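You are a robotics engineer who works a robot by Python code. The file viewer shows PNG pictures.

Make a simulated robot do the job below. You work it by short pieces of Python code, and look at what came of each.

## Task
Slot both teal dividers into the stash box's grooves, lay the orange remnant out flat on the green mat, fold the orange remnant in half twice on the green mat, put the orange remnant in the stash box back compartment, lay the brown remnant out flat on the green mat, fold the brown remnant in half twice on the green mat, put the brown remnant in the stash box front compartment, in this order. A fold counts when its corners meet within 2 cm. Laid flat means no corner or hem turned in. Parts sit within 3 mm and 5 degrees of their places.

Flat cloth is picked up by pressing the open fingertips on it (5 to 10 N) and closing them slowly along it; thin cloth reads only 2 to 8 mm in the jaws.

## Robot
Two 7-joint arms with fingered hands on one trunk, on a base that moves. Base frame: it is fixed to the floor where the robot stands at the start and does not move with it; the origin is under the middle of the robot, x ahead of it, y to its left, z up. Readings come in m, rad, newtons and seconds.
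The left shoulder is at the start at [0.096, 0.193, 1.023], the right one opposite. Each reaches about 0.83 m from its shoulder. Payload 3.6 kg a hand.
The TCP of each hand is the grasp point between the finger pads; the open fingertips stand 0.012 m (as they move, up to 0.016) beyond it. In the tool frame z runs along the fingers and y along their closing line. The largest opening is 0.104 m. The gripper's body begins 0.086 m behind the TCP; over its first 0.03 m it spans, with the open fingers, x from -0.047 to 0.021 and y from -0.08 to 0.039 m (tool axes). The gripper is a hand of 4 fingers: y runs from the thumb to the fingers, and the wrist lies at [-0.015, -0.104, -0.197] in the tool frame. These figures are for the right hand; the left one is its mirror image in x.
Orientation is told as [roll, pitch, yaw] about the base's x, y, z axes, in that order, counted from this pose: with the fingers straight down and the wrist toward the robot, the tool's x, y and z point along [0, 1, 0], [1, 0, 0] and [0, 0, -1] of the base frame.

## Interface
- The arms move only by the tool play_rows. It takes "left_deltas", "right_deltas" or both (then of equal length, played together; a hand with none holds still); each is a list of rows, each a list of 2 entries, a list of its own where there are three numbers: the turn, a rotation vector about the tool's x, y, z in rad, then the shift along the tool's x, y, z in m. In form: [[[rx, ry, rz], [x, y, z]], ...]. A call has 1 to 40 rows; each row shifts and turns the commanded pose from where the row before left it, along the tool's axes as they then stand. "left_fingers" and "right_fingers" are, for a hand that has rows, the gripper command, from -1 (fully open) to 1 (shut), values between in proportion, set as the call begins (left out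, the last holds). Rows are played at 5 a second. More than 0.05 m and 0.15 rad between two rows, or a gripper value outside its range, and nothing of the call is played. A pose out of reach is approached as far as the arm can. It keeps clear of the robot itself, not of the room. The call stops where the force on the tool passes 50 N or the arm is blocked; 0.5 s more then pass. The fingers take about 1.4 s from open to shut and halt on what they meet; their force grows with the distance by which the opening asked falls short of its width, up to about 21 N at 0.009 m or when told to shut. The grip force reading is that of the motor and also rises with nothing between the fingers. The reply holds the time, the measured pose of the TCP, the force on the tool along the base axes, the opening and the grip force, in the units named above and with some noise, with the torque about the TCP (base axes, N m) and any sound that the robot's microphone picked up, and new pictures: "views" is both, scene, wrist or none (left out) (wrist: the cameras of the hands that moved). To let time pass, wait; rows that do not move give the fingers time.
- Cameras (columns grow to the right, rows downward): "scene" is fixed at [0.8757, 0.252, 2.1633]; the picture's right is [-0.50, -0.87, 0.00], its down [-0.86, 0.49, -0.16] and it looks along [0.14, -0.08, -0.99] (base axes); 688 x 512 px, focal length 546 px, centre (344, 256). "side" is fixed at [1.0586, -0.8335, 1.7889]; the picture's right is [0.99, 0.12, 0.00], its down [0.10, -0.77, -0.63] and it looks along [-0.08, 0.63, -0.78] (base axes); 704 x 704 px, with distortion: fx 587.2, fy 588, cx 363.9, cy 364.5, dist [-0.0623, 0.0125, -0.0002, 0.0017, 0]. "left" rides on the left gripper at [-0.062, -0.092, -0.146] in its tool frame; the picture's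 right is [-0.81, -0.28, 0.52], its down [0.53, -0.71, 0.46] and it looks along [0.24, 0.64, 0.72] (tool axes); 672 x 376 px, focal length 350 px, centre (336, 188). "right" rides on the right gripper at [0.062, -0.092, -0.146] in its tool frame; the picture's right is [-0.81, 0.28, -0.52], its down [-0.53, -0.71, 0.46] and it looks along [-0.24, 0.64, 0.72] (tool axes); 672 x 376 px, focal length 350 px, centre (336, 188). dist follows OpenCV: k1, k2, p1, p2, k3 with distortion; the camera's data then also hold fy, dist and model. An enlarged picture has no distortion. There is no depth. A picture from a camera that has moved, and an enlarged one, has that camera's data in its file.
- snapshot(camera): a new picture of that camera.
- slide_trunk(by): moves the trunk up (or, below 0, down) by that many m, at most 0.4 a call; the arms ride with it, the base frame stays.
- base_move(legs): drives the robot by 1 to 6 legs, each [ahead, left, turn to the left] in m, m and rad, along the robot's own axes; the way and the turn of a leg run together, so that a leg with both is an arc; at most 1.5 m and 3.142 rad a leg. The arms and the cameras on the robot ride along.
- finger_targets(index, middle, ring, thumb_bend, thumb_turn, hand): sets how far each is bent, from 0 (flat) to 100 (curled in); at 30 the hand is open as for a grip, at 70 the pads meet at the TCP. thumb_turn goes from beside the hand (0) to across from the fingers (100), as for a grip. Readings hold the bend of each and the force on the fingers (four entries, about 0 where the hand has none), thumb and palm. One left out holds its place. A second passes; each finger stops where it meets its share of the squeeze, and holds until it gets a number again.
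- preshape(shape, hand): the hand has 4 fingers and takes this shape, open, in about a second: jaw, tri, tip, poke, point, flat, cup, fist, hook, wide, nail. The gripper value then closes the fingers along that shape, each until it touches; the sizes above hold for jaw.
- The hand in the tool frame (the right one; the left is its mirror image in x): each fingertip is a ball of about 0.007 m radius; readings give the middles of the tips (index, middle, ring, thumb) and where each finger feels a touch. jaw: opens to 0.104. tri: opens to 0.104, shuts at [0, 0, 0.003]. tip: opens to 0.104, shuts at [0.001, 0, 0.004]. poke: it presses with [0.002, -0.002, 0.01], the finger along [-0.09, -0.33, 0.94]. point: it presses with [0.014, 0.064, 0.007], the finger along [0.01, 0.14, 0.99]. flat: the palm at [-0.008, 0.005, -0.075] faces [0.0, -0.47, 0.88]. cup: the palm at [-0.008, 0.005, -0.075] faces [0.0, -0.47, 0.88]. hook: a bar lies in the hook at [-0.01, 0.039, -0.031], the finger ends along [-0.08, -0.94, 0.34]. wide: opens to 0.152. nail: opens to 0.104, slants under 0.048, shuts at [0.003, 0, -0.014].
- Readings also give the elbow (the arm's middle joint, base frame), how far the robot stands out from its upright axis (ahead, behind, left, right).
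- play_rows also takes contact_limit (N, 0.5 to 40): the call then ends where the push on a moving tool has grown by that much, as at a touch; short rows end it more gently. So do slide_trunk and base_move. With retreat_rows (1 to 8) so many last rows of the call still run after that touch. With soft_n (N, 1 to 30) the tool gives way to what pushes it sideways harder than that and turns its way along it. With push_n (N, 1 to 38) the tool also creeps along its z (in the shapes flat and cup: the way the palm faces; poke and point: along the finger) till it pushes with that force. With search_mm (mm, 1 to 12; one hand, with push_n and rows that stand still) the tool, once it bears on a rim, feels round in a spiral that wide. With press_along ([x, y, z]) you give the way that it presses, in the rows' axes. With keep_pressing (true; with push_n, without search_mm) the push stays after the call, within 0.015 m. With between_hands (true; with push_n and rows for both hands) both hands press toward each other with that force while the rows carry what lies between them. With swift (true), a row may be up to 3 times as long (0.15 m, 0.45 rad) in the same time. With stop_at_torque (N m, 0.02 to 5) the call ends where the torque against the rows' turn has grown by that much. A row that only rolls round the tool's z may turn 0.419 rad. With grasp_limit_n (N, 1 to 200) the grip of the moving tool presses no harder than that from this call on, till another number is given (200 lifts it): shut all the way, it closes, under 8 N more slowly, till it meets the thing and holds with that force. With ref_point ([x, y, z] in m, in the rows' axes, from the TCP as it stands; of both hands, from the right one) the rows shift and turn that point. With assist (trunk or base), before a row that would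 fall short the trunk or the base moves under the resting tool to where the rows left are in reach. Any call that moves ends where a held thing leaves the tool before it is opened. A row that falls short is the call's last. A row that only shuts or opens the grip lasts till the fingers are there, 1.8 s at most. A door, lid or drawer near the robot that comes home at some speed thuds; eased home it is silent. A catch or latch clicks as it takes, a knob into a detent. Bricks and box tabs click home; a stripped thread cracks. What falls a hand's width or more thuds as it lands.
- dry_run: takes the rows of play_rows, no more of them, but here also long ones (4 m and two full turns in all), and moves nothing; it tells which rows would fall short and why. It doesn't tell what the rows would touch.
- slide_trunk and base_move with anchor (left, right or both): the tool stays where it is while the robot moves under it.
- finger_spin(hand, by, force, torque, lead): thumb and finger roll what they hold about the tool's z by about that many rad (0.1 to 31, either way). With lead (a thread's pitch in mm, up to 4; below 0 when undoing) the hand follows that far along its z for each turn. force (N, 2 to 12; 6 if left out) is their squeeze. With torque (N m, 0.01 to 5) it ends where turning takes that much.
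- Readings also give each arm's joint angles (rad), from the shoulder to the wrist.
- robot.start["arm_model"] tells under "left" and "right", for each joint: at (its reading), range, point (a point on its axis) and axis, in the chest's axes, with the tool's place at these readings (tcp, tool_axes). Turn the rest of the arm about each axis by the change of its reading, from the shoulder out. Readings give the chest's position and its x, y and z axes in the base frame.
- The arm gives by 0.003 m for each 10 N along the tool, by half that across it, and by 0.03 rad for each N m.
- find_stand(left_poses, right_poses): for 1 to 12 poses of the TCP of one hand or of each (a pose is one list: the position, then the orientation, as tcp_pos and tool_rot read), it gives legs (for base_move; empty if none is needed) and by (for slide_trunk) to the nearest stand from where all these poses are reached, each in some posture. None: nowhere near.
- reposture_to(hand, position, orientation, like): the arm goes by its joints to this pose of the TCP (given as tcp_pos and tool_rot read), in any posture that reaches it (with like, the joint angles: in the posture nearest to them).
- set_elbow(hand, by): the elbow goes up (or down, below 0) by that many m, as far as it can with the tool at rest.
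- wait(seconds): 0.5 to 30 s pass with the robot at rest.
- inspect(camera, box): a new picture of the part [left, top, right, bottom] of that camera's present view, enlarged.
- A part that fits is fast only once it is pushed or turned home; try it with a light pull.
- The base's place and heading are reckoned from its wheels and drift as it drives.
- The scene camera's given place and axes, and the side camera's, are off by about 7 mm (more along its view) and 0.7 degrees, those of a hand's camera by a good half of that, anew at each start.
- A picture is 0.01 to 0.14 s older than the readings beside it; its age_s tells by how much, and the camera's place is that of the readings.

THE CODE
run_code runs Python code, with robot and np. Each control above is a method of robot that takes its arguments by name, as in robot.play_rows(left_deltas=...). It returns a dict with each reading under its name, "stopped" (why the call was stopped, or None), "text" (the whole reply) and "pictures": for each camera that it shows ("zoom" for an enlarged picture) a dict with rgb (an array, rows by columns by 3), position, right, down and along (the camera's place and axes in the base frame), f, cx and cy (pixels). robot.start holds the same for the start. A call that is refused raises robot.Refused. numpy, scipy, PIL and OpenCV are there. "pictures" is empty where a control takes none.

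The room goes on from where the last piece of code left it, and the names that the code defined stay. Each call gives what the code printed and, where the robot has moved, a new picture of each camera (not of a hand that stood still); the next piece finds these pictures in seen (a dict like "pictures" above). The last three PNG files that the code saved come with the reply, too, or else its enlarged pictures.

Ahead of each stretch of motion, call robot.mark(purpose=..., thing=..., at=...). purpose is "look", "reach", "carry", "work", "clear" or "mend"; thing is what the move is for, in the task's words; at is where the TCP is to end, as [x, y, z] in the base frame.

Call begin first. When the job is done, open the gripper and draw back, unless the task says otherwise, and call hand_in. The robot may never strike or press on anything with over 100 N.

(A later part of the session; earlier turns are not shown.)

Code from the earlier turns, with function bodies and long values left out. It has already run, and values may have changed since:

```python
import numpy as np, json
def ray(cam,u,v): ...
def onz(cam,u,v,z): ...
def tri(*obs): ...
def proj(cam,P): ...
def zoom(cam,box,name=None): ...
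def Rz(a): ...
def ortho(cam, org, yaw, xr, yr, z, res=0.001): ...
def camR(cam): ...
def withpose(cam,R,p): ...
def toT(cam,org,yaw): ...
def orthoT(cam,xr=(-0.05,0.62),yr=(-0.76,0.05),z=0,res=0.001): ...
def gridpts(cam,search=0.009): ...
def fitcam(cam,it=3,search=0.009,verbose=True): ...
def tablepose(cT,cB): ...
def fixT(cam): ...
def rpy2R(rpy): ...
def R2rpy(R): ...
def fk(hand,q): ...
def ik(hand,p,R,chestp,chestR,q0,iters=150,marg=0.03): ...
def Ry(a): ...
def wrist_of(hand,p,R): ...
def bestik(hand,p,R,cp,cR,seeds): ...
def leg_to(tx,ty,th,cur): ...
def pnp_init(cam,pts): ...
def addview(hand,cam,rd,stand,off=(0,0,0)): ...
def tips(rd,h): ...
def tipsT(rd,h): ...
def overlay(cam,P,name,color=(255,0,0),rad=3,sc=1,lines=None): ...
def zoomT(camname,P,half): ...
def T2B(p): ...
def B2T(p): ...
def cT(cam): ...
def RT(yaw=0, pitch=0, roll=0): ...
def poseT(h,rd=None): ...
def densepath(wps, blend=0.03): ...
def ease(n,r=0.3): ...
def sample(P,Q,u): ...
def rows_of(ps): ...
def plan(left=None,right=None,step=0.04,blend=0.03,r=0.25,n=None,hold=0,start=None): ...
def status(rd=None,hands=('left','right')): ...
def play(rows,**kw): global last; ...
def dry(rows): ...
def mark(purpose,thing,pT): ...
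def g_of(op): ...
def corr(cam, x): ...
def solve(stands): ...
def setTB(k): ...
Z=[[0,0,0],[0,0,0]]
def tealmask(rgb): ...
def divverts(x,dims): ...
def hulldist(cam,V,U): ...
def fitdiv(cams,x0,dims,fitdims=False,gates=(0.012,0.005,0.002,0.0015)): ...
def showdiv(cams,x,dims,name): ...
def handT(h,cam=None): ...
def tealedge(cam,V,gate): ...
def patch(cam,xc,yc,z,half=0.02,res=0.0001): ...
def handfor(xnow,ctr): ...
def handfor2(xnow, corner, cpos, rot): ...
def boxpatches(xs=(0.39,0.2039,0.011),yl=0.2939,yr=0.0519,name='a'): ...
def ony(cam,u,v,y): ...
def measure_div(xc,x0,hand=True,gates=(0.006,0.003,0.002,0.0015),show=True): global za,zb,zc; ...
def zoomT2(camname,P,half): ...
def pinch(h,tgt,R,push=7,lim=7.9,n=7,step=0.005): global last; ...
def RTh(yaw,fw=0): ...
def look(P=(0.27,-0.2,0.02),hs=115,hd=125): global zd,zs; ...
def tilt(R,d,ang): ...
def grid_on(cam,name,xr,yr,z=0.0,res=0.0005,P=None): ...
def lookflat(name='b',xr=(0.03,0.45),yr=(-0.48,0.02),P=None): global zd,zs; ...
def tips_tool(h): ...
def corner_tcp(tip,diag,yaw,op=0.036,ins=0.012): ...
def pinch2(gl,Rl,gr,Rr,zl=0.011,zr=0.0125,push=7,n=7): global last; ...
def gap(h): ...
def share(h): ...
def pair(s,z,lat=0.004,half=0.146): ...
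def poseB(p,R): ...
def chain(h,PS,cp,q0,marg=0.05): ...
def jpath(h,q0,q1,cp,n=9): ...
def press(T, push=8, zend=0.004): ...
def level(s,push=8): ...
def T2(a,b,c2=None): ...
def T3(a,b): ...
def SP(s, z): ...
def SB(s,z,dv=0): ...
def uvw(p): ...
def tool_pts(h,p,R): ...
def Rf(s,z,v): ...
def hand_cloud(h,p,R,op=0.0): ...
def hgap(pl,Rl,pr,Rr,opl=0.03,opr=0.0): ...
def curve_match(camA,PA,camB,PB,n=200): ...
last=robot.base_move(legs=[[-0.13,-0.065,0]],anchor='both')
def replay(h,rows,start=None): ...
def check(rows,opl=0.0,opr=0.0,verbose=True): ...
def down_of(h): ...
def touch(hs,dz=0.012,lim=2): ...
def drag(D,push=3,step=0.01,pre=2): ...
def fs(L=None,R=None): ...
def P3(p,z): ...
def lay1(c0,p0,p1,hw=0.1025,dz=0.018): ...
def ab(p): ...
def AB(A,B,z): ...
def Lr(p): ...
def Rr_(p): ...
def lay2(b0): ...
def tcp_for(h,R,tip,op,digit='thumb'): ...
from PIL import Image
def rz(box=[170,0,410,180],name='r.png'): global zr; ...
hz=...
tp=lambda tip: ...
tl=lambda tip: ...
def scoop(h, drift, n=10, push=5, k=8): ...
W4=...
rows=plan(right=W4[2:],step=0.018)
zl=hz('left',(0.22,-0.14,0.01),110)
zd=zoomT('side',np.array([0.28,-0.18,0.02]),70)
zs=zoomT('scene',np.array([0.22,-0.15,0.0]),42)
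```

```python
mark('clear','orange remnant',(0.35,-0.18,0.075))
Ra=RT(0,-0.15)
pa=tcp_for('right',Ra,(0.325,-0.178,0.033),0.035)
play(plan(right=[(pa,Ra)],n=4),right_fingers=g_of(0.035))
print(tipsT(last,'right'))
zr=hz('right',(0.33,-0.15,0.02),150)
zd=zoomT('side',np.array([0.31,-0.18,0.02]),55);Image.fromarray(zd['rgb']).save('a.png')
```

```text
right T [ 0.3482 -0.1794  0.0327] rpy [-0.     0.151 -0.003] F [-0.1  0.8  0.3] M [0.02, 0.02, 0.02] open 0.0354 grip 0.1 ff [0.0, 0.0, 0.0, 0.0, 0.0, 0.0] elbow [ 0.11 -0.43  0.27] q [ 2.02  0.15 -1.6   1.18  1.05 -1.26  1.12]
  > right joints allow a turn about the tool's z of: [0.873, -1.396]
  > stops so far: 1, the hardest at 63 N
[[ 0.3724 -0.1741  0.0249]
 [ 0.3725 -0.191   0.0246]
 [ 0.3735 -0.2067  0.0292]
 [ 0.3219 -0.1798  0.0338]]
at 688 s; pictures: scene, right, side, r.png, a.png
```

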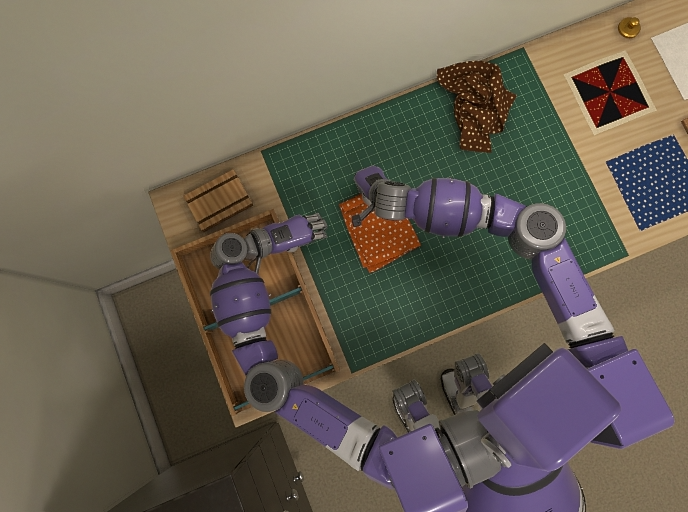

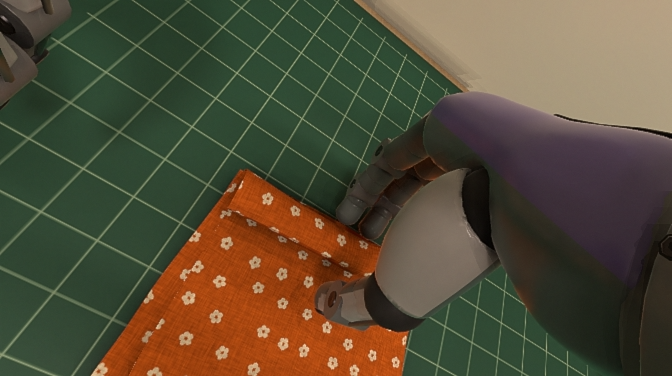

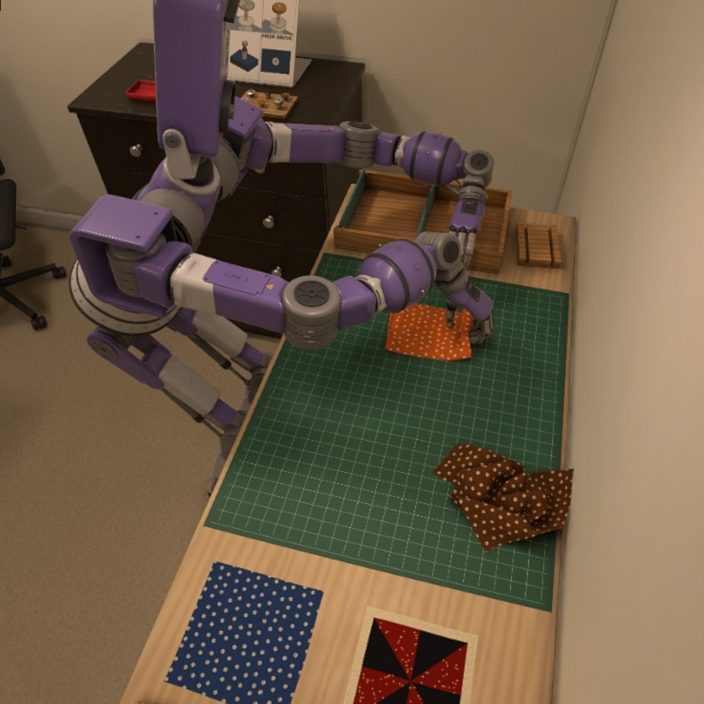

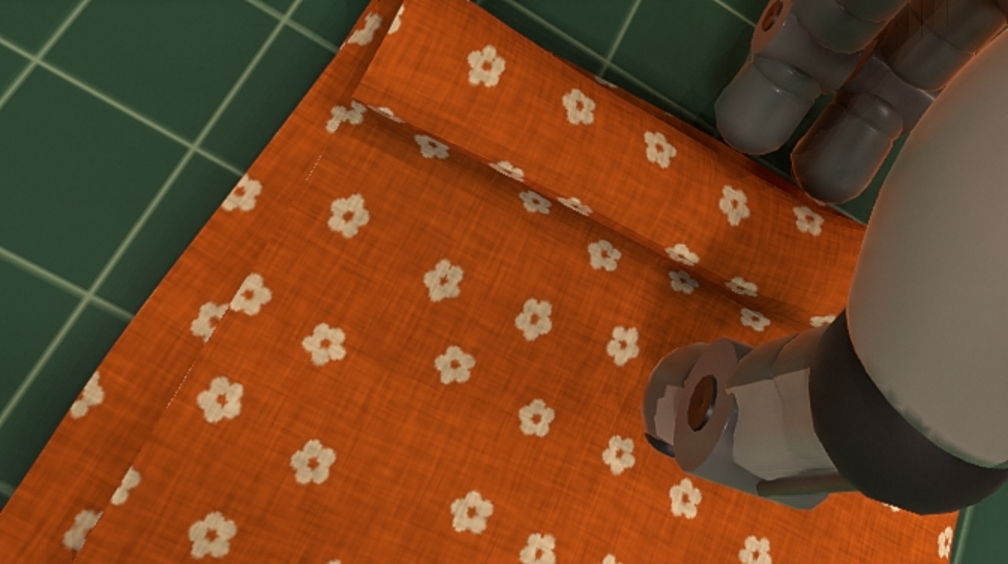

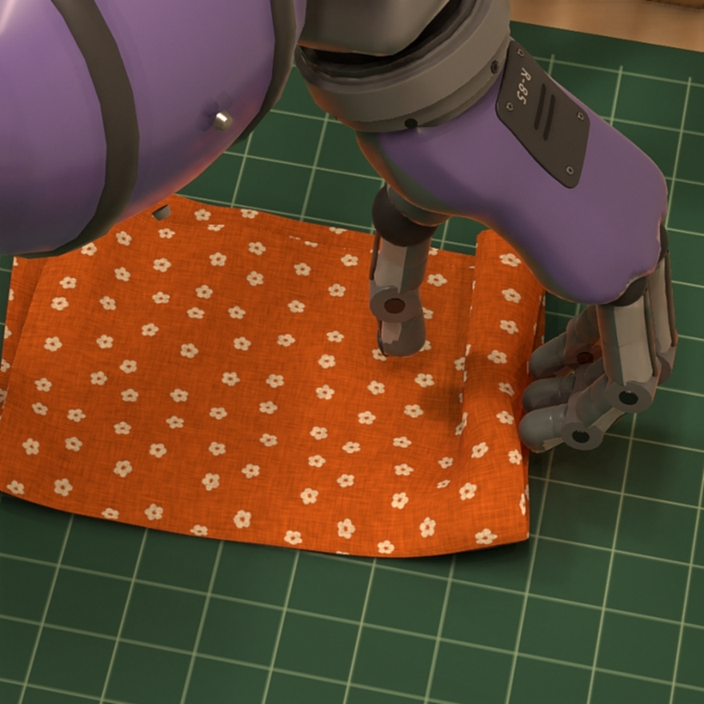

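```python
RL=RT(-1.1,0.5);RR=RT(0.8,0.55)
pl=tcp_for('left',RL,(0.385,-0.125,0.04),0.02);pr=tcp_for('right',RR,(0.205,-0.135,0.045),0.02)
p0,R0_=poseT('right')
rows=plan(right=[(p0+[0.005,0,0.04],R0_),((0.27,-0.18,0.085),RT(0.35,0.2)),(pr,RR)],left=[((0.305,-0.025,0.078),RT(-1.5,0.5)),((0.34,-0.04,0.075),RT(-1.3,0.5)),((0.385,-0.09,0.062),RL),(pl,RL)],step=0.035)
mark('reach','orange remnant',pr)
if check(rows,0.02,0.035):
    play(rows,right_fingers=g_of(0.02),left_fingers=g_of(0.02))
    zl=hz('left',(0.345,-0.13,0.015),100);zr=hz('right',(0.19,-0.125,0.008),90)
    zs=zoomT('scene',np.array([0.28,-0.17,0.0]),55);Image.fromarray(zs['rgb']).save('b.png')
```

```text
rows 14 min gap 0.054 at 13 dist [0.146 0.177] | every row is in reach
left T [ 0.392  -0.1384  0.0533] rpy [-0.001 -0.501 -1.098] F [ 0.6 -0.7  0.7] M [-0.01, 0.0, -0.03] open 0.0191 grip 0.0 ff [0.1, 0.0, 0.1, 0.0, 0.0, 0.0] elbow [0.05 0.13 0.2 ] q [ 1.7   0.58 -1.17  1.06  2.17 -0.77 -1.14]
right T [ 0.2167 -0.1242  0.0568] rpy [-0.005 -0.55   0.805] F [-0.3 -0.5 -0.5] M [0.03, -0.03, -0.02] open 0.0219 grip 0.1 ff [0.2, 0.0, 0.0, 0.1, 0.0, 0.0] elbow [ 0.06 -0.56  0.21] q [ 1.82  0.59 -1.68  2.09  0.08 -0.76  1.32]
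  > left joints allow a turn about the tool's z of: [0.524, -0.349]
  > right joints allow a turn about the tool's z of: [1.571, -5.585]
  > stops so far: 1, the hardest at 63 N
at 691 s; pictures: scene, right, left, side, l.png, r.png, b.png
```

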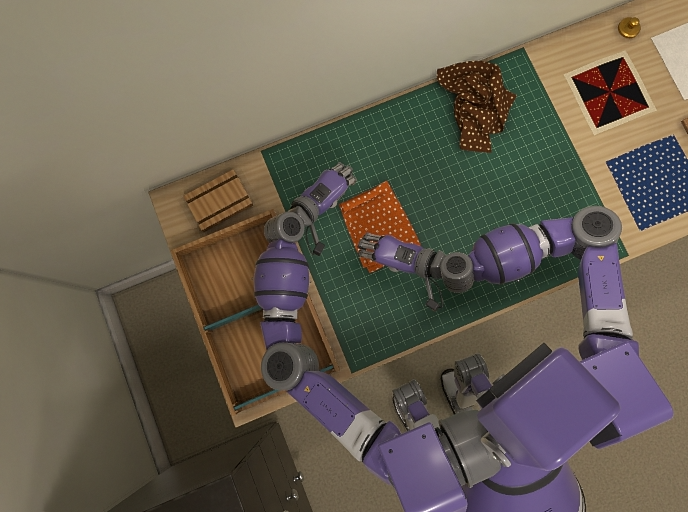

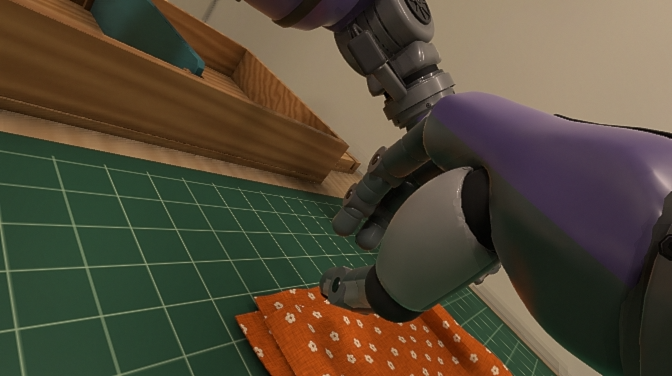

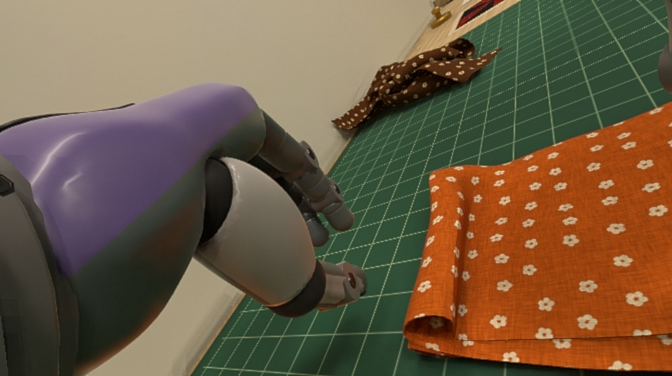

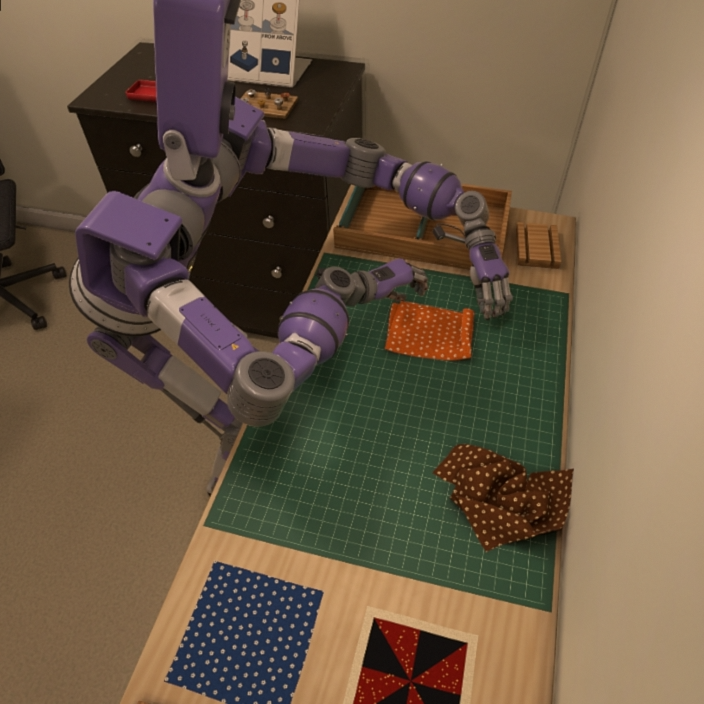

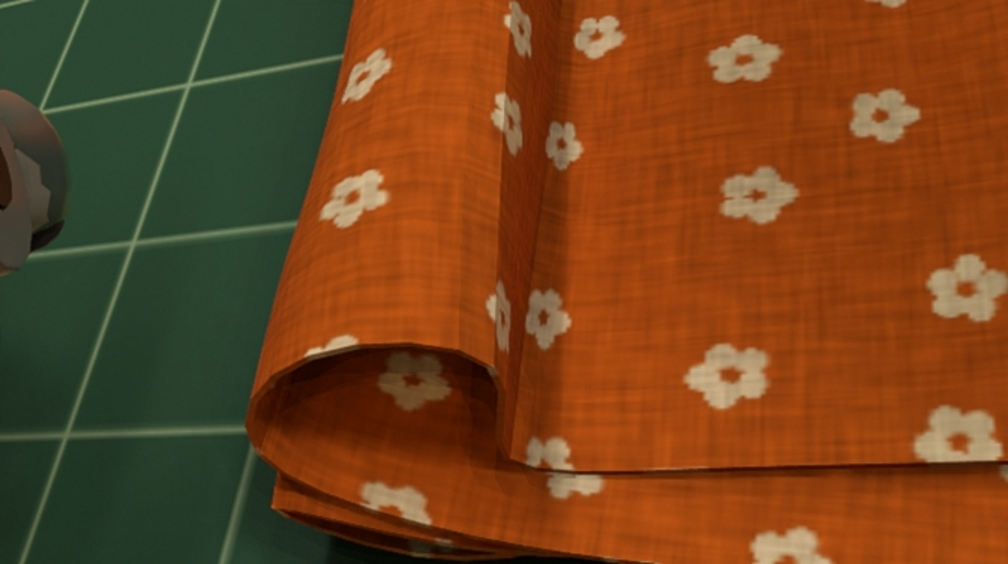

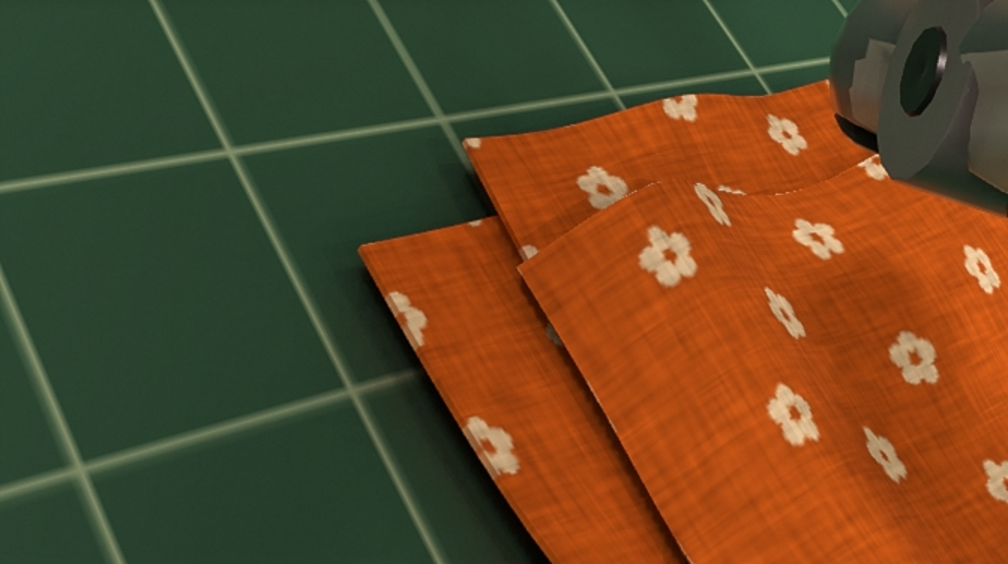

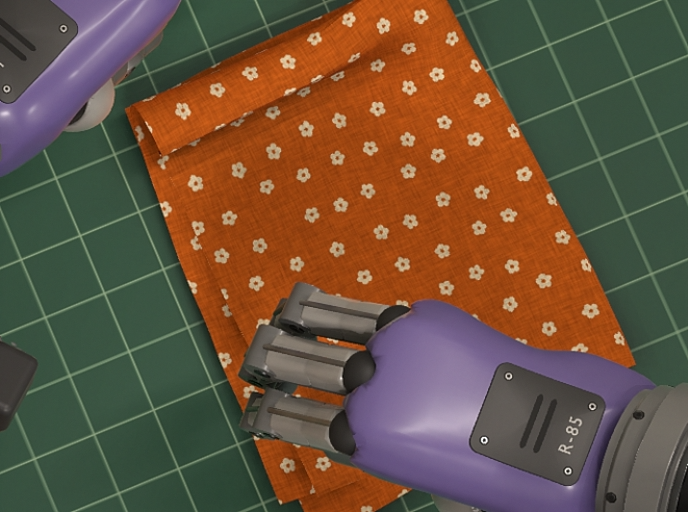

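```python
k=2/3
print('bottom closed corner',tri((zl,273*k,508*k),(zs,126,108)))
print('bulb crease',tri((zl,493*k,368*k),(zs,160,155)))
print('bulb far',tri((zl,247*k,425*k),(zs,133,106)))
print('IL',tri((zr,465*k,139*k),(zs,281,504)),'OL',tri((zr,518*k,268*k),(zs,315,494)))
print('IR',[onz(zr,359*k,246*k,zz) for zz in (0.002,0.005)])
for uv in[(250,52),(350,2),(634,365),(447,0)]: print(uv,onz(zs,*uv,0.012))
```

```text
bottom closed corner (array([ 0.3687, -0.1125,  0.0088]), [0.0006, 0.0006])
bulb crease (array([ 0.3424, -0.1167,  0.0208]), [0.0013, 0.0013])
bulb far (array([ 0.3661, -0.1145,  0.0181]), [0.0005, 0.0005])
IL (array([ 0.1994, -0.1072,  0.0043]), [0.0004, 0.0004]) OL (array([ 0.1981, -0.1211,  0.003 ]), [0.0004, 0.0004])
IR [array([ 0.1833, -0.1145,  0.002 ]), array([ 0.1803, -0.1163,  0.005 ])]
(250, 52) [ 0.3705 -0.166   0.012 ]
(350, 2) [ 0.3742 -0.2108  0.012 ]
(634, 365) [ 0.1963 -0.2558  0.012 ]
(447, 0) [ 0.3601 -0.2468  0.012 ]
at 691 s; pictures: none, as the robot has not moved
```

```python
RL=RT(-1.2,0.42)
tl=lambda tip: tcp_for('left',RL,tip,0.02)
rows=plan(left=[(tl((0.385,-0.129,0.021)),RL),(tl((0.372,-0.129,0.0195)),RL),(tl((0.356,-0.129,0.0195)),RL)],step=0.009,blend=0.006)
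mark('work','orange remnant',tl((0.356,-0.129,0.01)))
if check(rows,0.02,0.02):
    play(rows)
    print(tipsT(last,'left')[3])
    zl=hz('left',(0.335,-0.13,0.015),110)
    zd=zoomT('side',np.array([0.33,-0.15,0.02]),40);Image.fromarray(zd['rgb']).save('a.png')
```

```text
rows 11 min gap 0.047 at 10 dist [0.149 0.176] | every row is in reach
left T [ 0.3614 -0.1417  0.0289] rpy [-0.003 -0.421 -1.197] F [-0.6 -0.3  1. ] M [0.03, 0.01, 0.0] open 0.0189 grip 0.0 ff [0.0, 0.0, 0.0, 0.0, 0.0, 0.0] elbow [0.04 0.13 0.2 ] q [ 1.69  0.6  -1.23  1.12  2.15 -0.82 -1.15]
  > left joints allow a turn about the tool's z of: [0.524, -0.349]
  > stops so far: 1, the hardest at 63 N
[ 0.3562 -0.1278  0.0184]
at 693 s; pictures: scene, left, side, l.png, a.png
```

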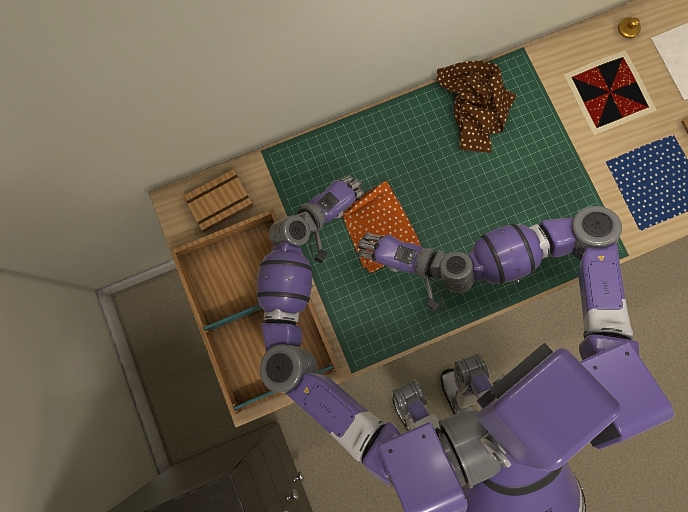

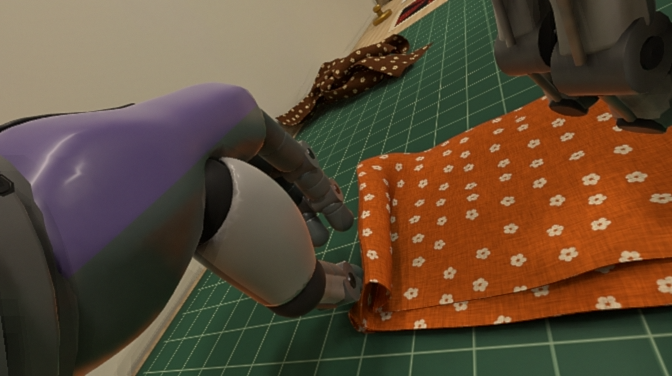

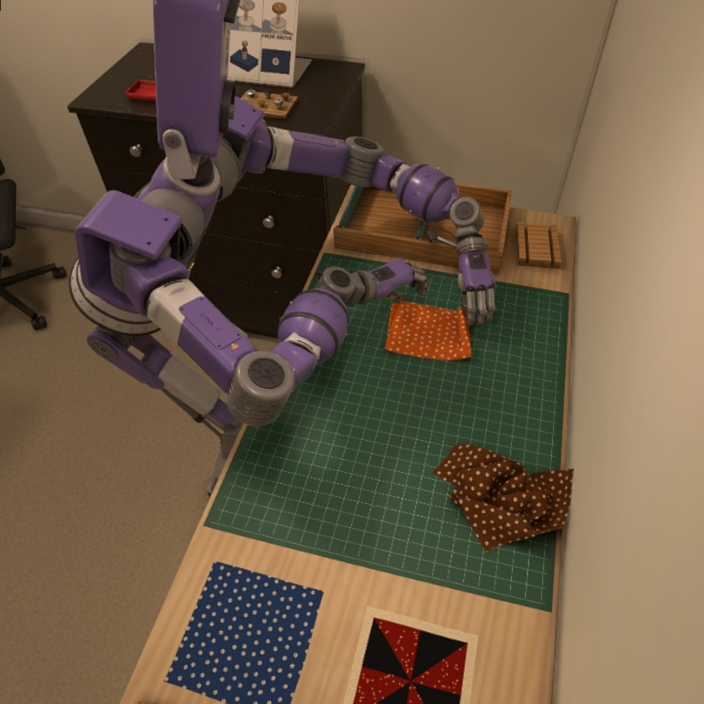

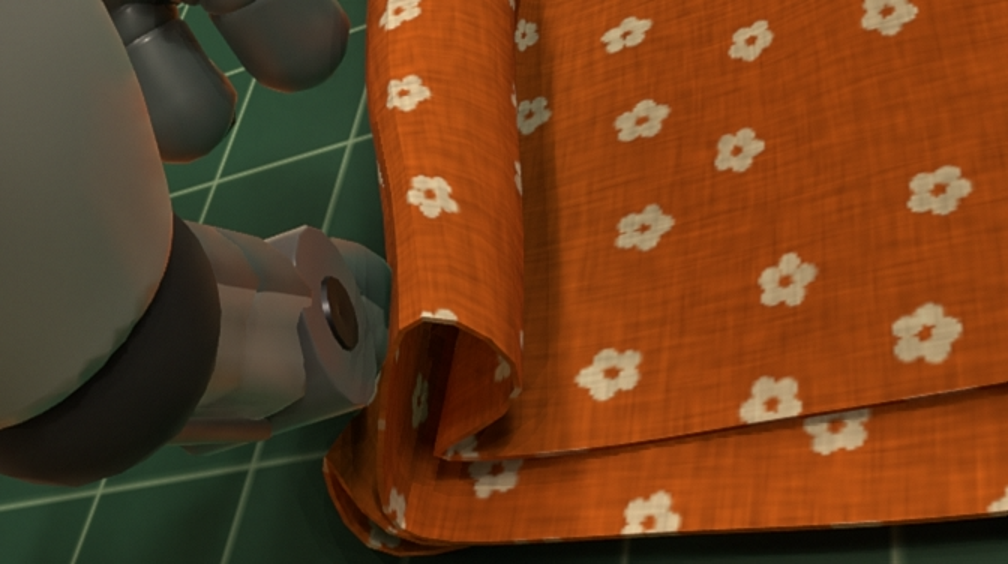

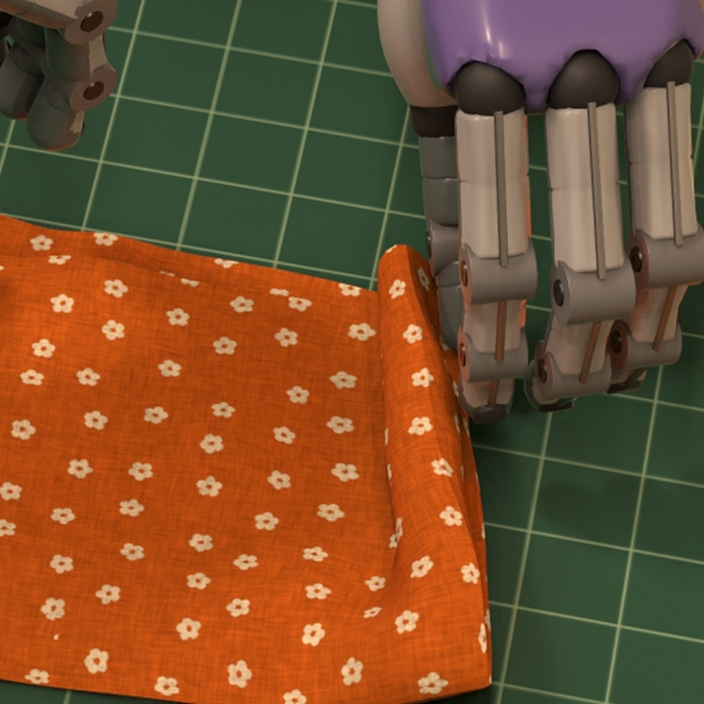

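```python
for nm,uv in[('grid',(260,458)),('bottom corner',(325,460)),('IL wall foot',(395,530)),('thumb',(385,290)),('bot edge far',(372,100))]:
    print(nm,[np.round(onz(zl,uv[0]*k,uv[1]*k,zz),4) for zz in (0,0.008,0.014,0.02)])
zs=zoomT('scene',np.array([0.35,-0.13,0.0]),25);Image.fromarray(zs['rgb']).save('b.png')
zr=hz('right',(0.19,-0.125,0.008),90)
```

```text
grid [array([ 0.3774, -0.1262, -0.    ]), array([ 0.3691, -0.1199,  0.008 ]), array([ 0.3628, -0.1151,  0.014 ]), array([ 0.3565, -0.1103,  0.02  ])]
bottom corner [array([ 0.3673, -0.1245,  0.    ]), array([ 0.3596, -0.1182,  0.008 ]), array([ 0.3538, -0.1136,  0.014 ]), array([ 0.3481, -0.1089,  0.02  ])]
IL wall foot [array([ 0.3551, -0.1145,  0.    ]), array([ 0.3482, -0.109 ,  0.008 ]), array([ 0.3431, -0.1048,  0.014 ]), array([ 0.3379, -0.1006,  0.02  ])]
thumb [array([ 0.3649, -0.1475,  0.    ]), array([ 0.3573, -0.1397,  0.008 ]), array([ 0.3517, -0.1339,  0.014 ]), array([ 0.3461, -0.1281,  0.02  ])]
bot edge far [array([ 0.3765, -0.1837,  0.    ]), array([ 0.3682, -0.1735,  0.008 ]), array([ 0.3619, -0.1658,  0.014 ]), array([ 0.3557, -0.1582,  0.02  ])]
at 693 s; pictures: b.png, r.png
```

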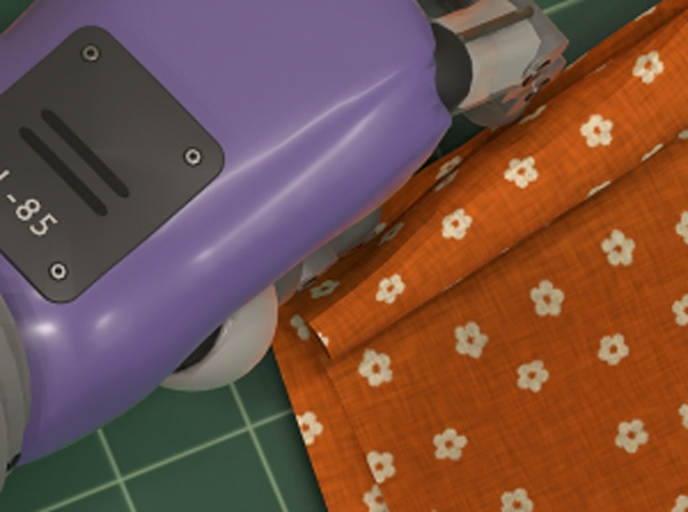

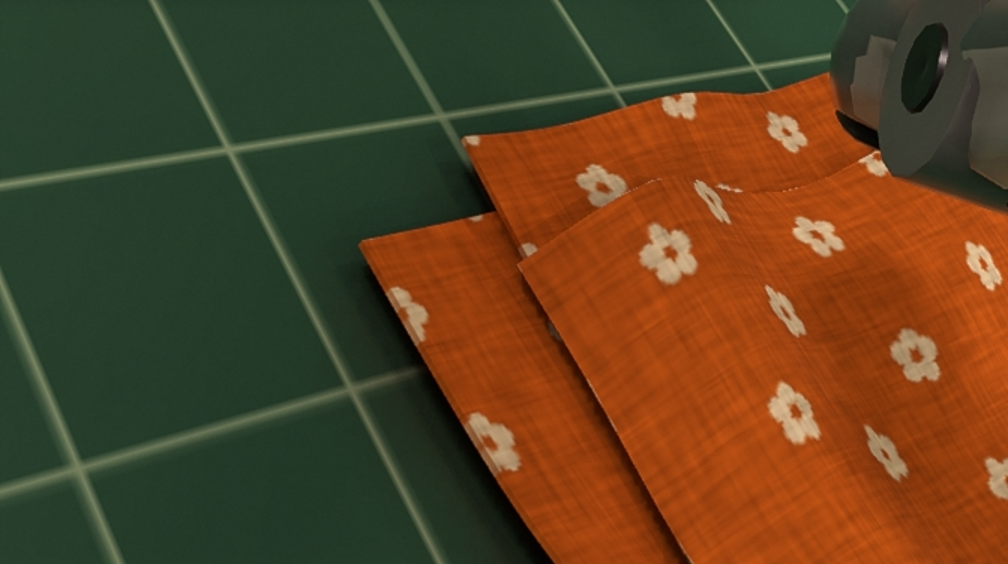

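```python
play(plan(left=[(tl((0.356,-0.129,0.029)),RL)],n=3))
print(tipsT(last,'left')[3])
zl=hz('left',(0.345,-0.125,0.015),80)
for nm,uv in[]: pass
```

```text
left T [ 0.3628 -0.1436  0.0368] rpy [ 0.001 -0.416 -1.198] F [0.  0.6 0.2] M [0.03, -0.01, 0.02] open 0.0189 grip 0.0 ff [0.1, 0.1, 0.0, 0.0, 0.0, 0.1] elbow [0.05 0.14 0.2 ] q [ 1.71  0.6  -1.23  1.13  2.13 -0.82 -1.12]
  > left joints allow a turn about the tool's z of: [0.698, -0.349]
  > stops so far: 1, the hardest at 63 N
[ 0.3576 -0.1297  0.0264]
at 694 s; pictures: scene, left, side, l.png
```

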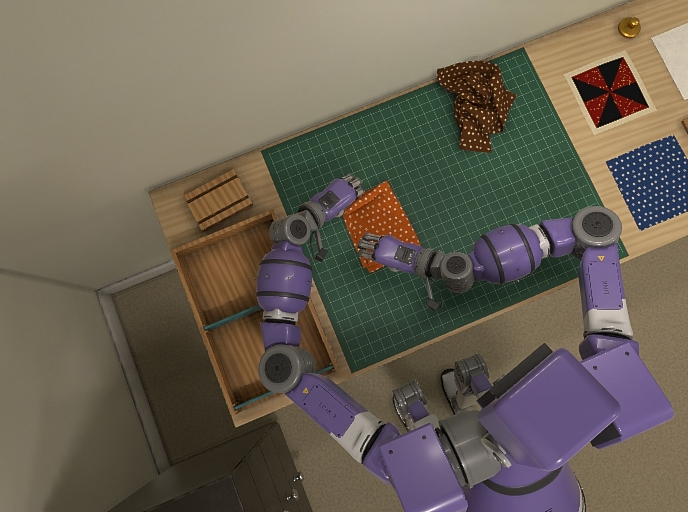

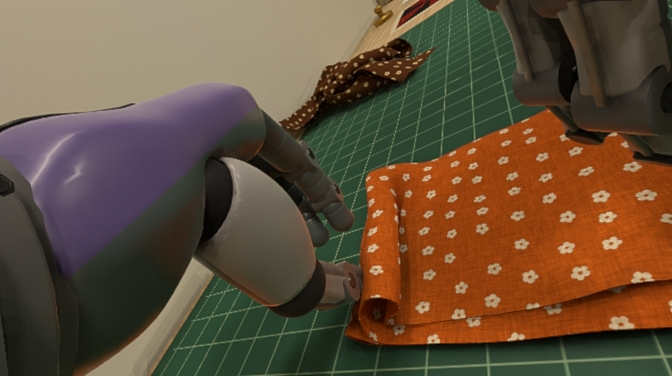

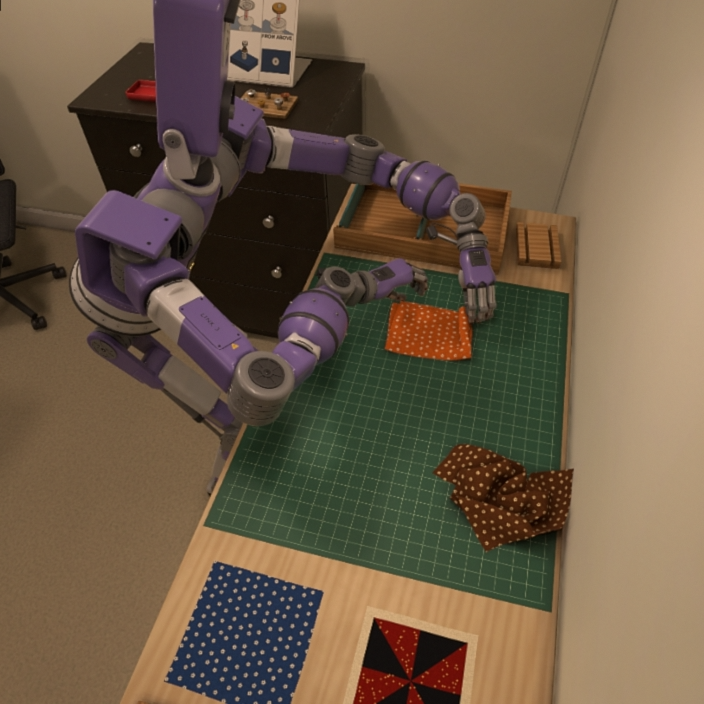

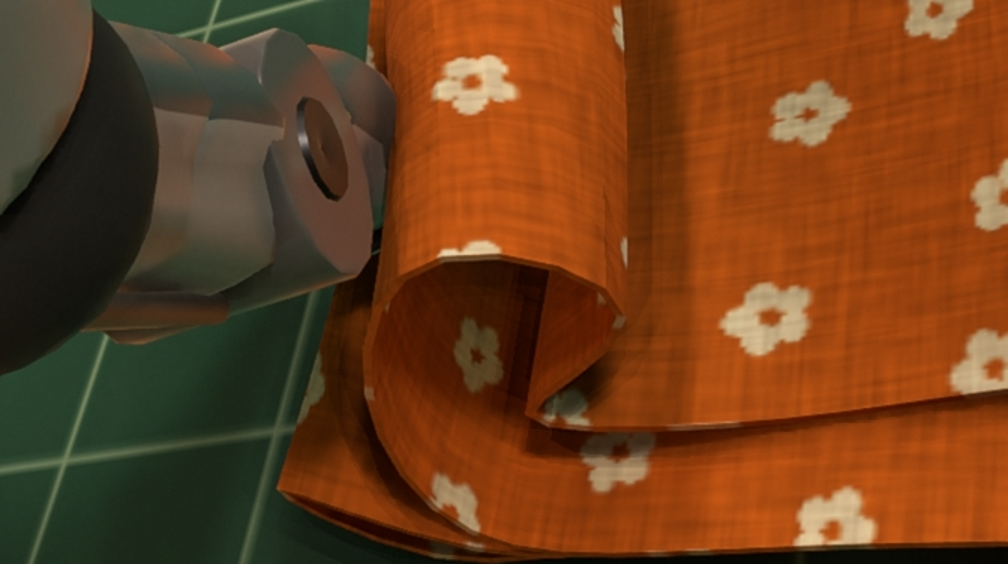

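```python
play(plan(left=[(tl((0.3585,-0.129,0.005)),RL)],step=0.006,r=0),contact_limit=2.5)
play({'left_deltas':[Z]*3},push_n=5,press_along=down_of('left'),keep_pressing=True)
print(tipsT(last,'left')[3])
zl=hz('left',(0.345,-0.125,0.015),80)
```

```text
STOPPED: stopped in row 4 (left hand): the force on the tool changed by as much as was asked; the commanded pose now lies on the row's line, as far along as the tool got
left T [ 0.3639 -0.1432  0.0186] rpy [ 0.001 -0.416 -1.2  ] F [ 0.1 -0.2  2.1] M [-0.02, 0.02, 0.01] open 0.0205 grip 0.0 ff [0.1, 0.1, 0.1, 0.1, 0.1, 0.1] elbow [0.05 0.13 0.19] q [ 1.69  0.58 -1.24  1.09  2.16 -0.82 -1.18]
  > left joints allow a turn about the tool's z of: [0.524, -0.349]
  > stops so far: 1, the hardest at 63 N
  > stopped in row 4 (left hand): the force on the tool changed by as much as was asked; the commanded pose now lies on the row's line, as far along as the tool got
left T [ 0.3635 -0.1425  0.0195] rpy [ 0.001 -0.416 -1.198] F [-0.9 -0.5  3.7] M [0.03, 0.06, -0.01] open 0.0211 grip 0.0 ff [0.1, 0.1, 0.1, 0.0, 0.0, 0.0] elbow [0.05 0.13 0.19] q [ 1.69  0.58 -1.24  1.09  2.16 -0.82 -1.18]
  > left joints allow a turn about the tool's z of: [0.524, -0.349]
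  > stops so far: 1, the hardest at 63 N
[ 0.3584 -0.1282  0.0109]
at 697 s; pictures: scene, left, side, l.png
```

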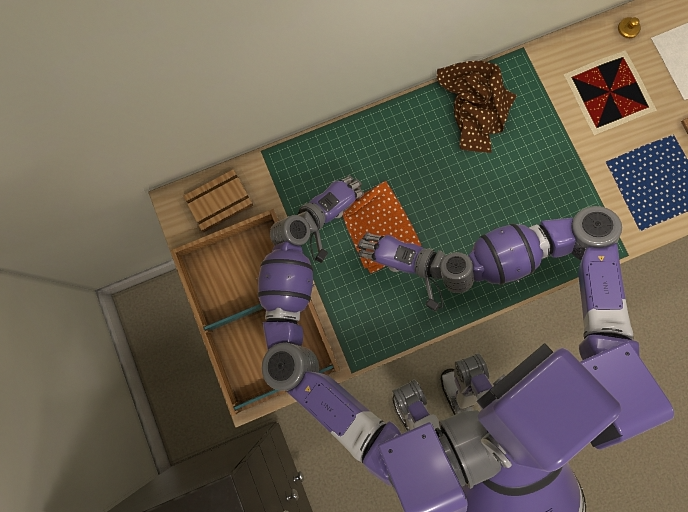

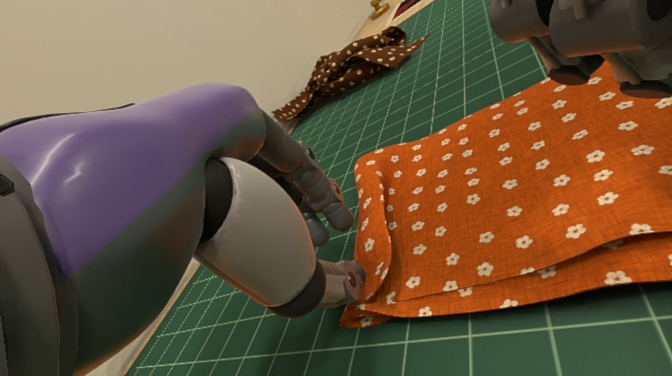

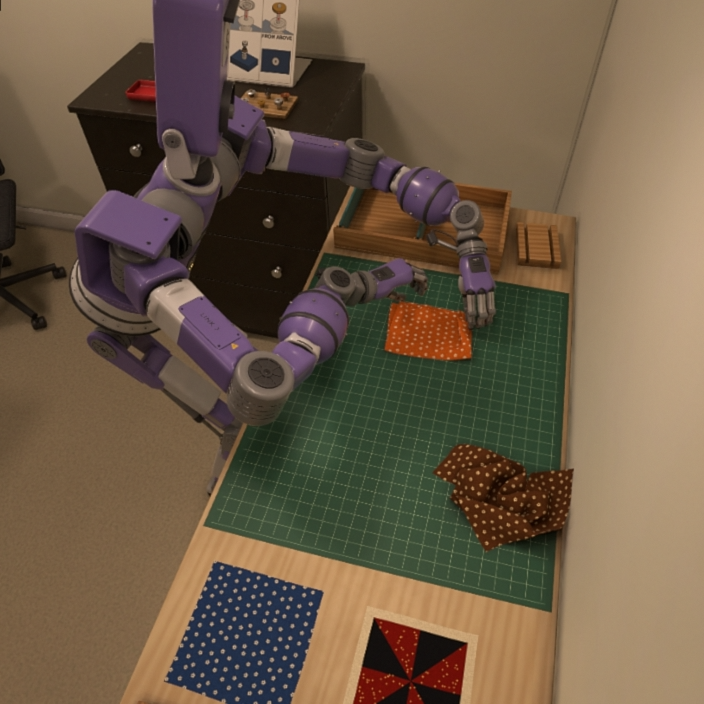

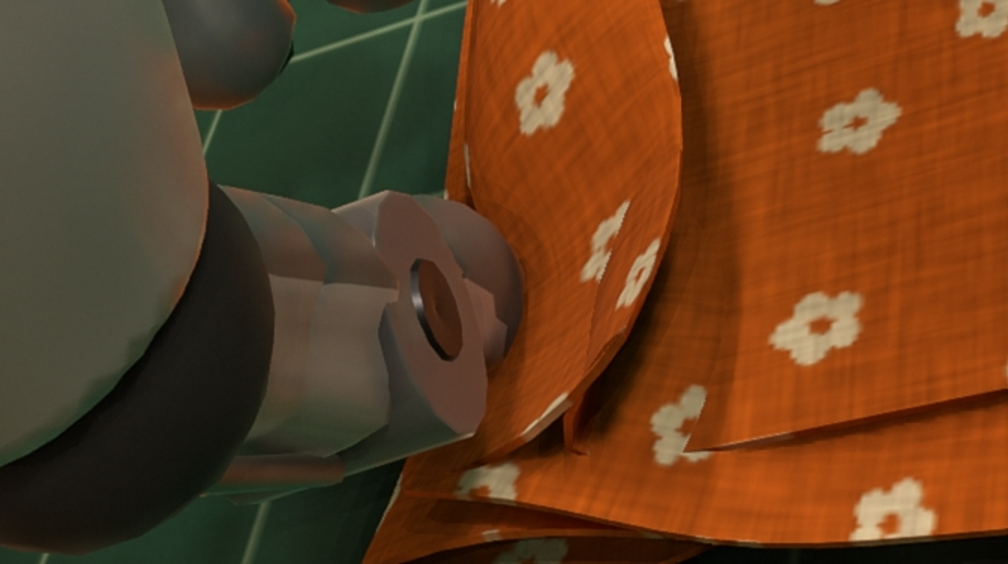

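```python
RR=RT(0.7,0.72)
tr=lambda tip: tcp_for('right',RR,tip,0.02)
rows=plan(right=[(tr((0.187,-0.142,0.022)),RR)],step=0.02)
mark('reach','orange remnant',tr((0.187,-0.142,0.022)))
if check(rows,0.02,0.02):
    play(rows);print(tipsT(last,'right')[3])
    zr=hz('right',(0.185,-0.135,0.004),75)
    def bright(z,name,gm=0.55):
        a=np.array(Image.fromarray(z['rgb']).resize((1008,564),Image.LANCZOS)).astype(float)/255
        Image.fromarray((np.clip(a**gm*1.05,0,1)*255).astype(np.uint8)).save(name)
    bright(zr,'r.png')
    zl=hz('left',(0.22,-0.115,0.005),80);bright(zl,'l.png')
```

```text
rows 5 min gap 0.049 at 0 dist [0.155 0.169] | every row is in reach
right T [ 0.1954 -0.1339  0.0371] rpy [-0.002 -0.717  0.702] F [-0.4 -0.5  0. ] M [-0.01, 0.0, -0.01] open 0.0219 grip 0.1 ff [0.0, 0.0, 0.0, 0.1, 0.0, 0.1] elbow [ 0.02 -0.57  0.15] q [ 1.52  0.62 -1.6   2.15 -0.37 -0.86  1.44]
  > right joints allow a turn about the tool's z of: [2.094, -5.061]
  > stops so far: 1, the hardest at 63 N
[ 0.1861 -0.1416  0.0229]
at 699 s; pictures: scene, right, side, r.png, l.png
```

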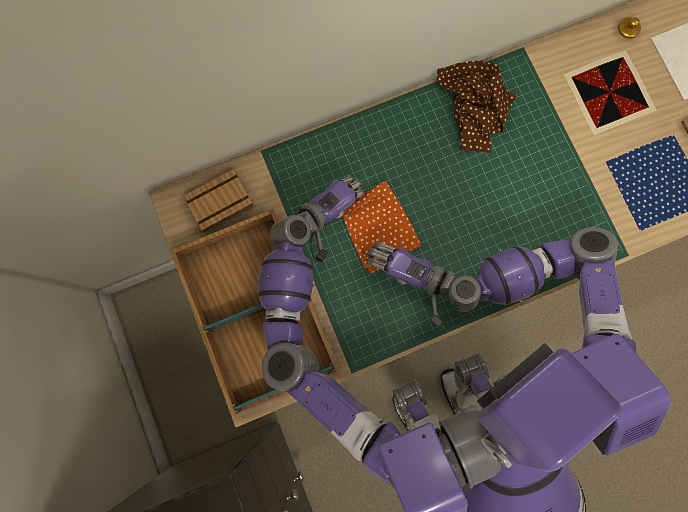

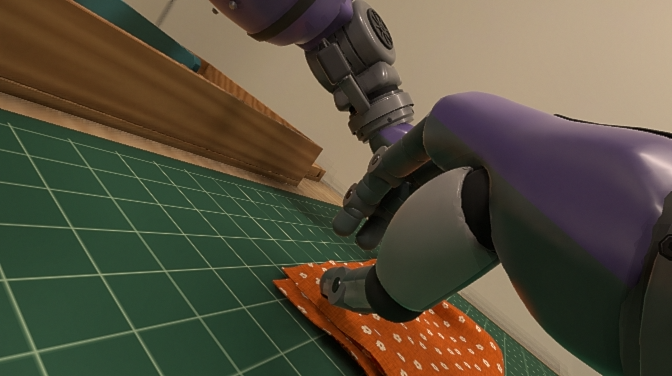

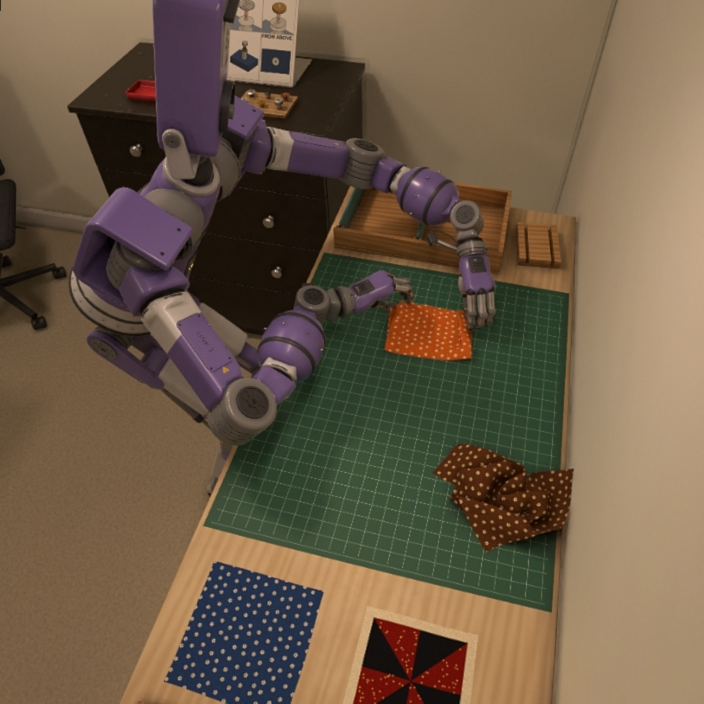

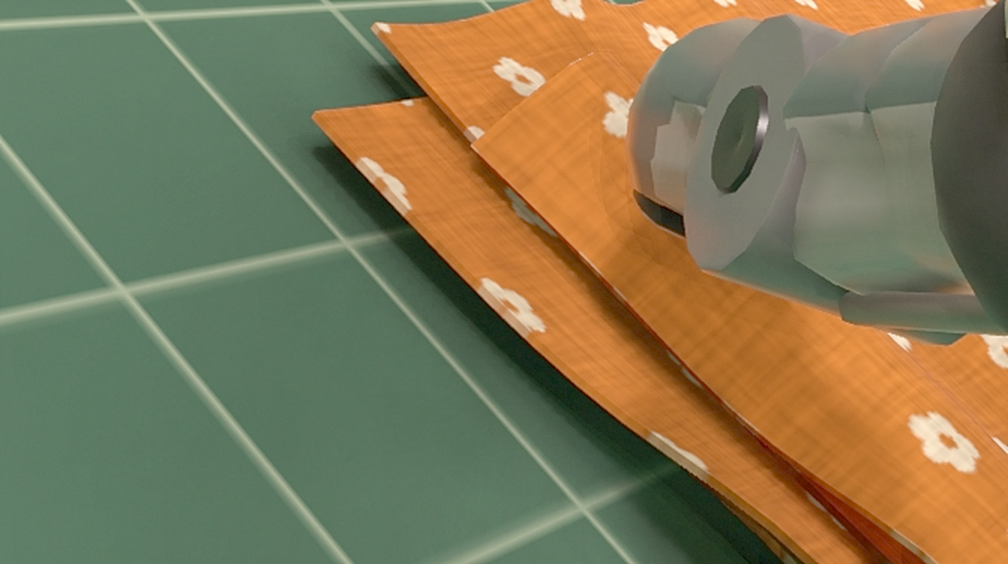

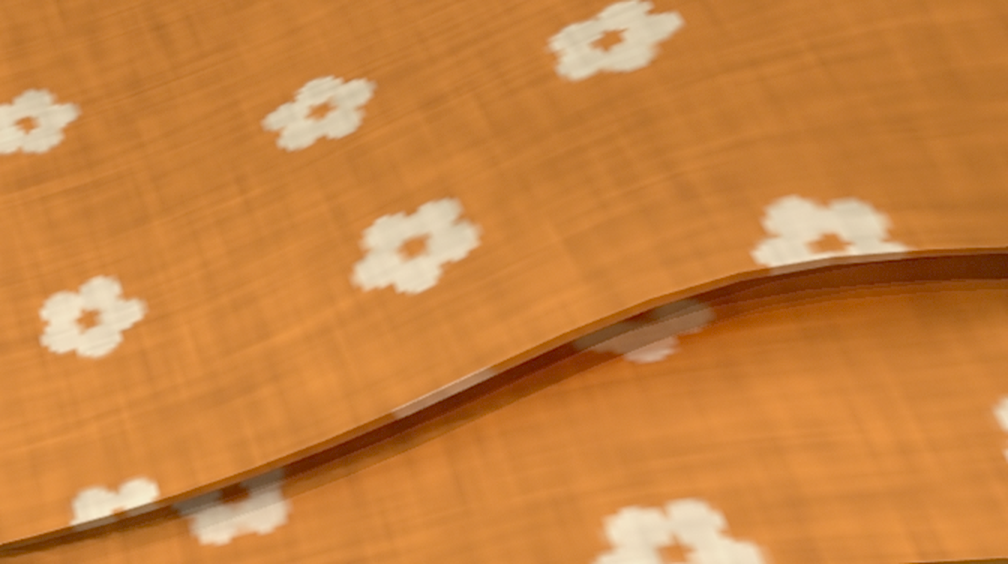

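```python
pl,Rl=poseT('left')
RR=RT(0.6,0.6)
tr=lambda tip: tcp_for('right',RR,tip,0.02)
rows=plan(left=[(pl+[0.003,0,0.012],Rl),(pl+[0.012,0.012,0.028],Rl),((0.34,-0.075,0.055),RT(-1.4,0.55))],right=[(tr((0.198,-0.125,0.028)),RR),(tr((0.209,-0.108,0.02)),RR)],step=0.02,blend=0.012)
mark('reach','orange remnant',tr((0.209,-0.108,0.02)))
if check(rows,0.02,0.02):
    play(rows);print(tipsT(last,'right')[3])
    zr=hz('right',(0.2,-0.115,0.004),75)
    zl=hz('left',(0.22,-0.115,0.005),90)
    zd=zoomT('side',np.array([0.30,-0.15,0.02]),50);Image.fromarray(zd['rgb']).save('a.png')
```

```text
rows 7 min gap 0.067 at 6 dist [0.125 0.172] | every row is in reach
left T [ 0.3394 -0.074   0.0533] rpy [ 0.003 -0.56  -1.405] F [ 0.5 -0.3 -0.8] M [-0.03, 0.02, 0.0] open 0.0191 grip 0.0 ff [0.1, 0.0, 0.0, 0.1, 0.1, 0.0] elbow [0.04 0.14 0.19] q [ 1.65  0.64 -1.04  0.9   2.34 -1.23 -1.5 ]
right T [ 0.2204 -0.1021  0.0334] rpy [ 0.001 -0.6    0.593] F [ 0.2 -0.6  0.1] M [0.01, -0.01, -0.01] open 0.0219 grip 0.0 ff [0.0, 0.0, 0.1, 0.1, 0.0, 0.0] elbow [ 0.05 -0.51  0.15] q [ 1.6   0.44 -1.59  2.03 -0.15 -1.04  1.38]
  > left joints allow a turn about the tool's z of: [0.349, -0.873]
  > right joints allow a turn about the tool's z of: [1.92, -4.014]
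  > stops so far: 1, the hardest at 63 N
[ 0.209  -0.1096  0.0207]
at 700 s; pictures: scene, right, left, side, r.png, l.png, a.png
```

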